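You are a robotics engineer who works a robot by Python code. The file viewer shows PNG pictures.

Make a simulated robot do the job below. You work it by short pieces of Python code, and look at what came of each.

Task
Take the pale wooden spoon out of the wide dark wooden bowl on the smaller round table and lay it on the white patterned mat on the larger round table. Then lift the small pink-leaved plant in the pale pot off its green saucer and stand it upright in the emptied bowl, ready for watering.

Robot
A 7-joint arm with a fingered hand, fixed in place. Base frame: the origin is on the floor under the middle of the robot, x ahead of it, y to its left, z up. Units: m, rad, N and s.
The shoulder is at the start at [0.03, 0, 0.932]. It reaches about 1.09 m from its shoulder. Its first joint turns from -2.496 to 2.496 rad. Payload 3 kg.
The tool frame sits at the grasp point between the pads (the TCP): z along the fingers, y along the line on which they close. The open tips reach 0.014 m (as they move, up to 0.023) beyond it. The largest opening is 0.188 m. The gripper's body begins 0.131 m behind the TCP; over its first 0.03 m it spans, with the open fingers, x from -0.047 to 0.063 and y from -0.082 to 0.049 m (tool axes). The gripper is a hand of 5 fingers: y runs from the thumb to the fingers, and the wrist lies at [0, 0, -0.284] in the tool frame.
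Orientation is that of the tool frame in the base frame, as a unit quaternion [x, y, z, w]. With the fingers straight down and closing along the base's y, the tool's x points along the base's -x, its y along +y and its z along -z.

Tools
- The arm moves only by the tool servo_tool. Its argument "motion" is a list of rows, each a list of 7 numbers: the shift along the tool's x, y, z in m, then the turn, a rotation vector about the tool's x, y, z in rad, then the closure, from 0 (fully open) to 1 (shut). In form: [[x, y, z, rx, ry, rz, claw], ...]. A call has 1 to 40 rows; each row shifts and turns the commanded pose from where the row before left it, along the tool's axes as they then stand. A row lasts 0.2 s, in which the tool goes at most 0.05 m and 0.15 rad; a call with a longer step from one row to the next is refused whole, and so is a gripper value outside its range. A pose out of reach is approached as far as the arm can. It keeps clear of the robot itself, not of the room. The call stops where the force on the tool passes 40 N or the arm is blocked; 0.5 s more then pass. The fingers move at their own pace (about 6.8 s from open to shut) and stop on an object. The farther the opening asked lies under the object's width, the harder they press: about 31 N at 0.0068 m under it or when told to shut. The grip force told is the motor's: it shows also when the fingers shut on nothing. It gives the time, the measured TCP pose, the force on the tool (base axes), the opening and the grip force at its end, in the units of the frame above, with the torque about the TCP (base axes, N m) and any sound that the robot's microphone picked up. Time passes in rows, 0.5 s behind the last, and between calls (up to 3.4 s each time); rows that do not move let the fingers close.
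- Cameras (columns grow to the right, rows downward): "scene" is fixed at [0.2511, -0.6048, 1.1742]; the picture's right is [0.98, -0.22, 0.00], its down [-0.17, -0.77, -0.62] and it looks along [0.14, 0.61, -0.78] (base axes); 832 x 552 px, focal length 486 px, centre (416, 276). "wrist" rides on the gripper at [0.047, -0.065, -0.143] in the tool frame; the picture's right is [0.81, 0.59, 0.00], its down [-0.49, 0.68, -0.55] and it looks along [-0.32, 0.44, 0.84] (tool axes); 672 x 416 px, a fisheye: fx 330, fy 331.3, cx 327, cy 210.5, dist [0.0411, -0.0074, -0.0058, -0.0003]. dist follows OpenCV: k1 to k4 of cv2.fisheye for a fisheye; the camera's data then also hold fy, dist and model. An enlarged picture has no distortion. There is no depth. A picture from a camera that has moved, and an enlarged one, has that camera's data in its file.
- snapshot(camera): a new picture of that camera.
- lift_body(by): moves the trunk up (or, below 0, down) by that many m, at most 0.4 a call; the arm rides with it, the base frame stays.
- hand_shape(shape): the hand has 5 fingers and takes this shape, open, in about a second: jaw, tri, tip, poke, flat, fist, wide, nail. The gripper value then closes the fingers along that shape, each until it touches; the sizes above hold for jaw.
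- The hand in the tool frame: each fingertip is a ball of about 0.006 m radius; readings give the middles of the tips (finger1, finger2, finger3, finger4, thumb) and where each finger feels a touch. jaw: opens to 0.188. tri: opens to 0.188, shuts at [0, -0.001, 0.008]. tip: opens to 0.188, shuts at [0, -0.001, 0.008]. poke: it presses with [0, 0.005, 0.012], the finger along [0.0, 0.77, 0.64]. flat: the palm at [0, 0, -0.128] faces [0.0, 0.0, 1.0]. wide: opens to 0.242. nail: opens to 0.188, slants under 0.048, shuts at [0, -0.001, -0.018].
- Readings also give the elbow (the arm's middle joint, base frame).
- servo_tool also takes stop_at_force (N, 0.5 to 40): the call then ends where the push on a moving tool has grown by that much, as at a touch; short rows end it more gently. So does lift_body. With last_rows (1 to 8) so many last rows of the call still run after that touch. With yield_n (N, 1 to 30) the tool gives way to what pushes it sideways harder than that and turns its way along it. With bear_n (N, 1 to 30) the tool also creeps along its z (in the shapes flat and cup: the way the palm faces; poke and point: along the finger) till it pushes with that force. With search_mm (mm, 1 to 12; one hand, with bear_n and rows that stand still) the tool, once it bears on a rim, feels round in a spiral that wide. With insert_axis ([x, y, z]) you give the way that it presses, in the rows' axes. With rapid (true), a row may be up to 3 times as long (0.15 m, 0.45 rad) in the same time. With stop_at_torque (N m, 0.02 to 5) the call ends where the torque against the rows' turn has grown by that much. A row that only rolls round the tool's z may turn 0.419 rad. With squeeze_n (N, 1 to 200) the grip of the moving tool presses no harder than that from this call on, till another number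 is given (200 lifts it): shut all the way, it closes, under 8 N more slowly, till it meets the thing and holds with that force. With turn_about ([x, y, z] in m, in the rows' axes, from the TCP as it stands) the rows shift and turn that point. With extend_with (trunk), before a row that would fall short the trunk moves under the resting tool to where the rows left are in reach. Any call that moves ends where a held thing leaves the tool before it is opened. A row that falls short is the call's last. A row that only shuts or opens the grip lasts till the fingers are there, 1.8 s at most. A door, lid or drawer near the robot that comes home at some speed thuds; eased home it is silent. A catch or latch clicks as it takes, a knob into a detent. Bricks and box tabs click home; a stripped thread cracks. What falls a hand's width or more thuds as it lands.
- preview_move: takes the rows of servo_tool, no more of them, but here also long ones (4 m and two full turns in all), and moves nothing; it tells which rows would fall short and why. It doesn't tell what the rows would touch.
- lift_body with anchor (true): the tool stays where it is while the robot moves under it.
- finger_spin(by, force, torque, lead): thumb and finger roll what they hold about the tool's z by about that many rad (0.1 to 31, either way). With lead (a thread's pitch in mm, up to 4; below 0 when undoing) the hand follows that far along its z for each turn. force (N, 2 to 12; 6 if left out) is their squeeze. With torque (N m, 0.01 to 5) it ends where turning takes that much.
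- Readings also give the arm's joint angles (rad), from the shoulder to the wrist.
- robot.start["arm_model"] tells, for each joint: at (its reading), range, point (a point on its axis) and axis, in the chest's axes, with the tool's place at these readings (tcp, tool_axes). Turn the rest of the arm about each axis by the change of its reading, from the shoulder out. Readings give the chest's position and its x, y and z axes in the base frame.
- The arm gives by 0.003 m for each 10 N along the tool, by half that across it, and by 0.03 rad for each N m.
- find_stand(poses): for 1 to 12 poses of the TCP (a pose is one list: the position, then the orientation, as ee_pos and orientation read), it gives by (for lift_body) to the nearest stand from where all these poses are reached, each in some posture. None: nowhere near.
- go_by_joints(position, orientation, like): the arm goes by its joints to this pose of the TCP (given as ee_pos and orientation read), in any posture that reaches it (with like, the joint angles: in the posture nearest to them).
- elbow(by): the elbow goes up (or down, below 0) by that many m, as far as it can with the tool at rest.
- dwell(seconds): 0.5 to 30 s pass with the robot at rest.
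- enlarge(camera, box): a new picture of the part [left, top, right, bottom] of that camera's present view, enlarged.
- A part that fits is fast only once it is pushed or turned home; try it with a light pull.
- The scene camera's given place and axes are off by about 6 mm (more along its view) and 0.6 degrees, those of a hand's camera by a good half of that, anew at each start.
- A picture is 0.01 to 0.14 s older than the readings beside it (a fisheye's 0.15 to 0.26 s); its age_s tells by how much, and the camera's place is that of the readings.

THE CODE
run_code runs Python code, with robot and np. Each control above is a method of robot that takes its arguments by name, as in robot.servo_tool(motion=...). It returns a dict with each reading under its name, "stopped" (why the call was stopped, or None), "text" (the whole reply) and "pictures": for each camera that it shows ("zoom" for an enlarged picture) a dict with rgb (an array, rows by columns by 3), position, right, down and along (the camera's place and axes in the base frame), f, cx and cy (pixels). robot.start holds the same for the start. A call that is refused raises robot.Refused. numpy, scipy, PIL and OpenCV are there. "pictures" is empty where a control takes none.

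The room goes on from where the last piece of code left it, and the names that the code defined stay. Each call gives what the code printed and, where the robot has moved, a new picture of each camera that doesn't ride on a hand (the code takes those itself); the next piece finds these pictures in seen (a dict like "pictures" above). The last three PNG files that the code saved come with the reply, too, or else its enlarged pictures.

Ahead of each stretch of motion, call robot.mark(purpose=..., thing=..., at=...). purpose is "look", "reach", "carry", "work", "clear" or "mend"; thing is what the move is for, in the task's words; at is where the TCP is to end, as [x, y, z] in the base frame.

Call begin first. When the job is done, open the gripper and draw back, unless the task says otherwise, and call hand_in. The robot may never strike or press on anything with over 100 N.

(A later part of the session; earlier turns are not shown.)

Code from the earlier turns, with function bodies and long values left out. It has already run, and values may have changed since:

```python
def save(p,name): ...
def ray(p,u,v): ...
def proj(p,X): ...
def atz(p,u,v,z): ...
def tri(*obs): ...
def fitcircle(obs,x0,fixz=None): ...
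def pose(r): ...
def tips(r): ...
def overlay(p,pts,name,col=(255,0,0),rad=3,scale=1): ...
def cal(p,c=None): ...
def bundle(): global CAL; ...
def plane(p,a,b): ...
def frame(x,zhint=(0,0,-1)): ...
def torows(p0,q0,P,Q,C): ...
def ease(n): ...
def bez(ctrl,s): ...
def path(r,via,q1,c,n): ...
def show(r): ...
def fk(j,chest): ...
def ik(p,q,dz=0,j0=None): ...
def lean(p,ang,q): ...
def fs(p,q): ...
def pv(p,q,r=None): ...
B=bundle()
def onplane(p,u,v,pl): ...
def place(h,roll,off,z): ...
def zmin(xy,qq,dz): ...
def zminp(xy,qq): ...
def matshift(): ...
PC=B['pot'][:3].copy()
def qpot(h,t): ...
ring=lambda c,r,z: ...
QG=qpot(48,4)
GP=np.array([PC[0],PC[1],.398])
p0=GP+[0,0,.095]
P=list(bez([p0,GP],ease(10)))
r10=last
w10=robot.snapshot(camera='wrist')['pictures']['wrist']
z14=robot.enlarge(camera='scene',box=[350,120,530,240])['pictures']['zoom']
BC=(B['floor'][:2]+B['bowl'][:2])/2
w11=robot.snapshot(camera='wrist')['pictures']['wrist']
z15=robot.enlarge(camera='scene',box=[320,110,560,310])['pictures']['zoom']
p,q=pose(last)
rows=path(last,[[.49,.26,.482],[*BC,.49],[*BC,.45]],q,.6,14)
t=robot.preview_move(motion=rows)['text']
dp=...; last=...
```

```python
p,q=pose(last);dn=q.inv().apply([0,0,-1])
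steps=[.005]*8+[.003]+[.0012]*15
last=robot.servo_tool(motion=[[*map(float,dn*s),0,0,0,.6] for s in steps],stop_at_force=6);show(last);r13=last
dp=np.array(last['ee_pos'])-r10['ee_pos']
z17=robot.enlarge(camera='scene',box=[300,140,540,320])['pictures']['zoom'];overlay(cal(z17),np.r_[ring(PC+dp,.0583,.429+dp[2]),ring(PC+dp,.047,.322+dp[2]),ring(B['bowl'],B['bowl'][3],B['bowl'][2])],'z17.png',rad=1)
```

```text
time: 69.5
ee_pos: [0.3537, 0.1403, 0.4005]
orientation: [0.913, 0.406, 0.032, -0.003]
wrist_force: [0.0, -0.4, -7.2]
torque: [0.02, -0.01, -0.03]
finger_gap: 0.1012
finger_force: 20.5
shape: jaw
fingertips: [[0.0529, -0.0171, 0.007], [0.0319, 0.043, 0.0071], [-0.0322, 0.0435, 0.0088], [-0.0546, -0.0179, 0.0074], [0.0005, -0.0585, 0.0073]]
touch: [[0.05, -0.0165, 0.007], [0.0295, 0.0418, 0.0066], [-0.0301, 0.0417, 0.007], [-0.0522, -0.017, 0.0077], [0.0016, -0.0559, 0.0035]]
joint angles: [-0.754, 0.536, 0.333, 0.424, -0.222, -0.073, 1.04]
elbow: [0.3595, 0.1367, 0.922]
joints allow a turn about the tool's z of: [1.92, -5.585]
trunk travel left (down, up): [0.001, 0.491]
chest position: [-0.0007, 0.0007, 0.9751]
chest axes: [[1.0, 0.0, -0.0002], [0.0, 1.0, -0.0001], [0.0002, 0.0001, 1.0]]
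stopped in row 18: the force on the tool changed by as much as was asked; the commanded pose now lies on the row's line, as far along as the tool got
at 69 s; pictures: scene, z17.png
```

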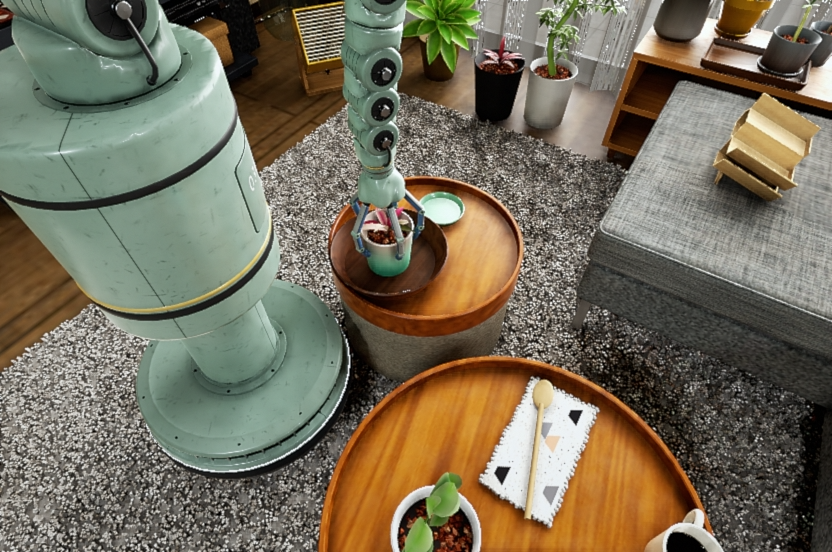

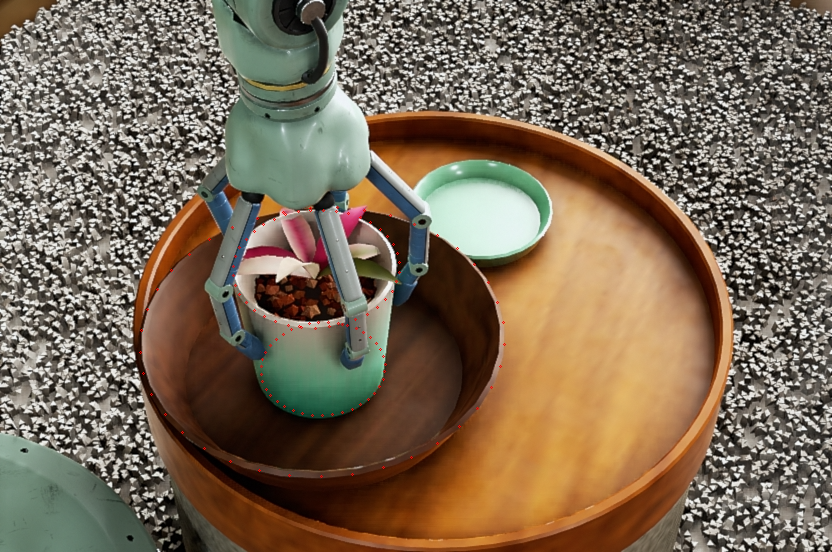

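```python
p,q=pose(last);dn=q.inv().apply([0,0,-1])
last=robot.servo_tool(motion=[[*map(float,dn*.0009),0,0,0,.6]]*2);show(last)
if last['wrist_force'][2]>-4.5:
    p,q=pose(last)
    end=p+[.02,.02,.19]
    robot.mark(purpose='clear',thing='small pink-leaved plant in the pale pot',at=end.tolist())
    last=robot.servo_tool(motion=[[0,0,0,0,0,0,.1]]*2);print(last['finger_gap'],last['stopped'],last.get('touch'))
    if last['finger_gap']>.155:
        rows=path(last,[p+[0,0,.12],end],q,.1,11)
        last=robot.servo_tool(motion=rows);show(last)
z18=robot.enlarge(camera='scene',box=[300,140,540,320])['pictures']['zoom'];overlay(cal(z18),np.r_[ring(PC+dp,.0583,.429+dp[2]),ring(PC+dp,.047,.322+dp[2]),ring(B['bowl'],B['bowl'][3],B['bowl'][2]),ring(B['sau'],B['sau'][3],B['sau'][2])],'z18.png',rad=1)
w12=robot.snapshot(camera='wrist')['pictures']['wrist'];overlay(cal(w12),ring(PC+dp,.0583,.429+dp[2]),'w12.png',scale=2,rad=1)
z19,v,sh=matshift();save(z19,'z19.png');print(v,sh)
```

```text
time: 70.4
ee_pos: [0.3537, 0.14, 0.3996]
orientation: [0.913, 0.407, 0.032, -0.003]
wrist_force: [0.1, 0.7, -1.5]
torque: [0.0, -0.02, 0.02]
finger_gap: 0.1012
finger_force: 19.8
shape: jaw
fingertips: [[0.0529, -0.0171, 0.007], [0.0319, 0.0427, 0.0065], [-0.0322, 0.0435, 0.0088], [-0.0546, -0.0179, 0.0074], [0.0005, -0.0585, 0.0073]]
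touch: [[0.0502, -0.0176, 0.007], [0.0302, 0.0412, 0.0065], [-0.0303, 0.0423, 0.0069], [-0.0517, -0.0177, 0.0071], [0.0006, -0.0565, 0.0036]]
joint angles: [-0.752, 0.536, 0.33, 0.424, -0.225, -0.073, 1.049]
elbow: [0.3595, 0.1367, 0.922]
joints allow a turn about the tool's z of: [1.92, -5.585]
trunk travel left (down, up): [0.001, 0.491]
chest position: [-0.0009, 0.0006, 0.9752]
chest axes: [[1.0, 0.0, 0.0], [0.0, 1.0, 0.0], [0.0, 0.0, 1.0]]
0.1703 None None
time: 76.0
ee_pos: [0.3742, 0.1584, 0.5892]
orientation: [0.913, 0.406, 0.034, -0.004]
wrist_force: [-0.3, -0.2, -0.3]
torque: [0.0, -0.01, 0.05]
finger_gap: 0.1703
finger_force: 0.0
shape: jaw
fingertips: [[0.0872, -0.028, 0.0082], [0.0529, 0.0746, 0.0089], [-0.0543, 0.0742, 0.008], [-0.0857, -0.0285, 0.0074], [0.0003, -0.091, 0.0072]]
joint angles: [-0.442, 0.323, 0.035, 0.538, 0.565, -0.019, 0.552]
elbow: [0.3527, 0.138, 1.1109]
joints allow a turn about the tool's z of: [3.84, -6.109]
trunk travel left (down, up): [0.001, 0.491]
chest position: [-0.0009, 0.0006, 0.9752]
chest axes: [[1.0, 0.0, 0.0], [0.0, 1.0, 0.0], [0.0, 0.0, 1.0]]
0.9949032664299011 (-1, 0)
at 76 s; pictures: scene, z18.png, w12.png, z19.png
```

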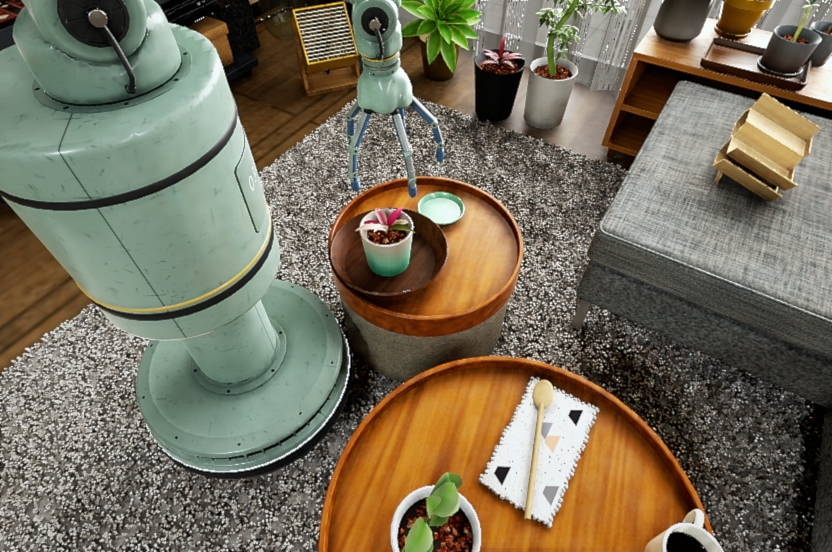

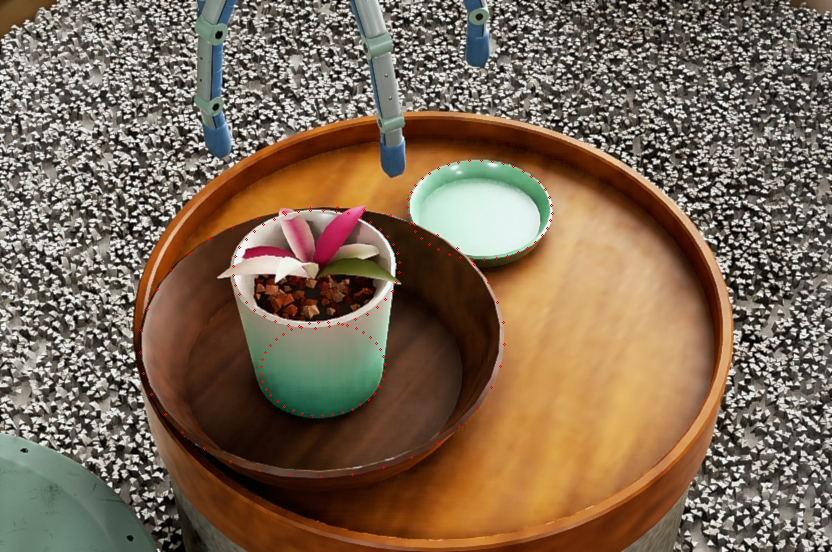

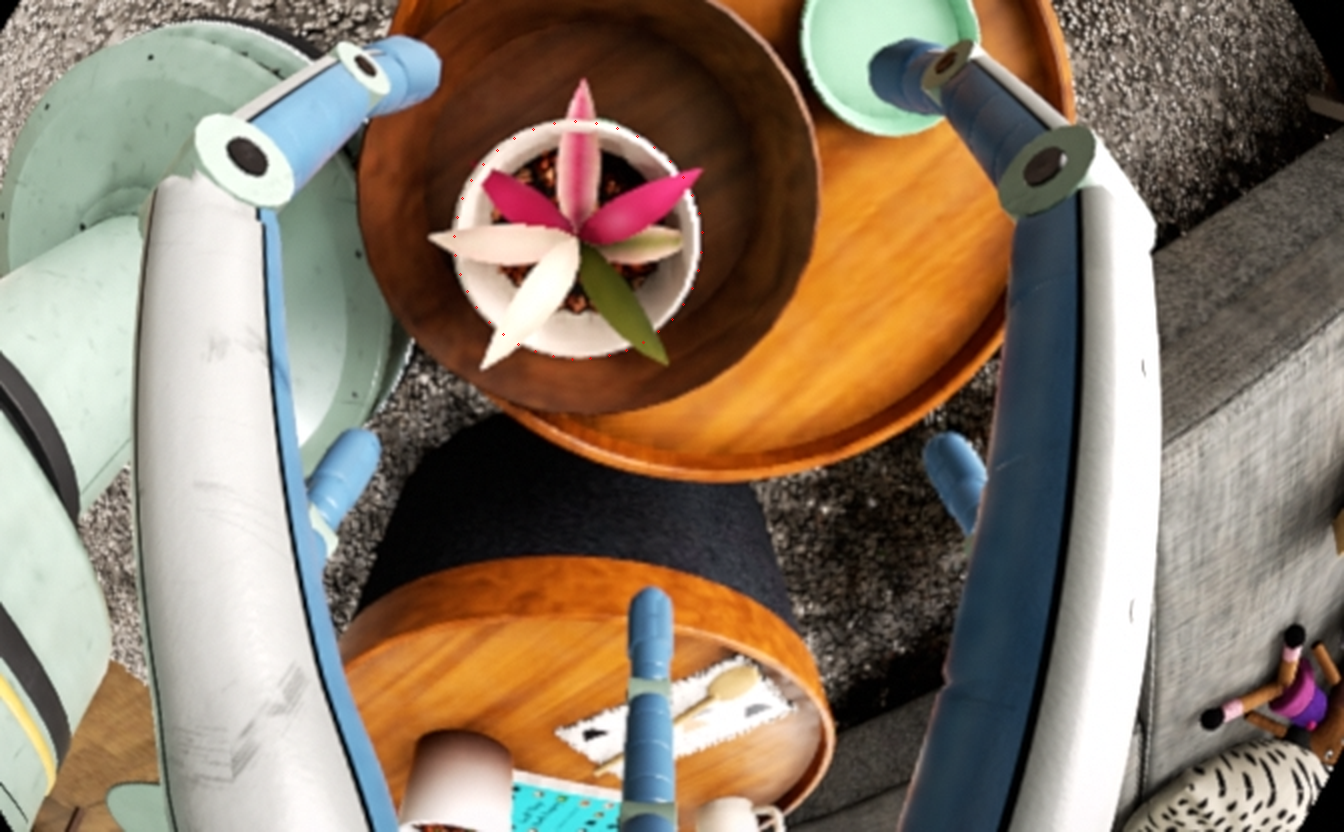

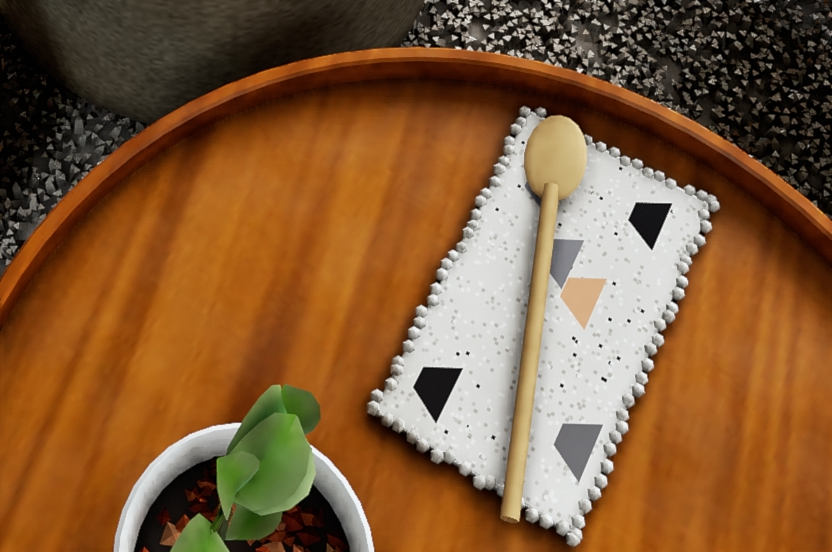

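Request:
hand_in()

```text
Handed in.
```

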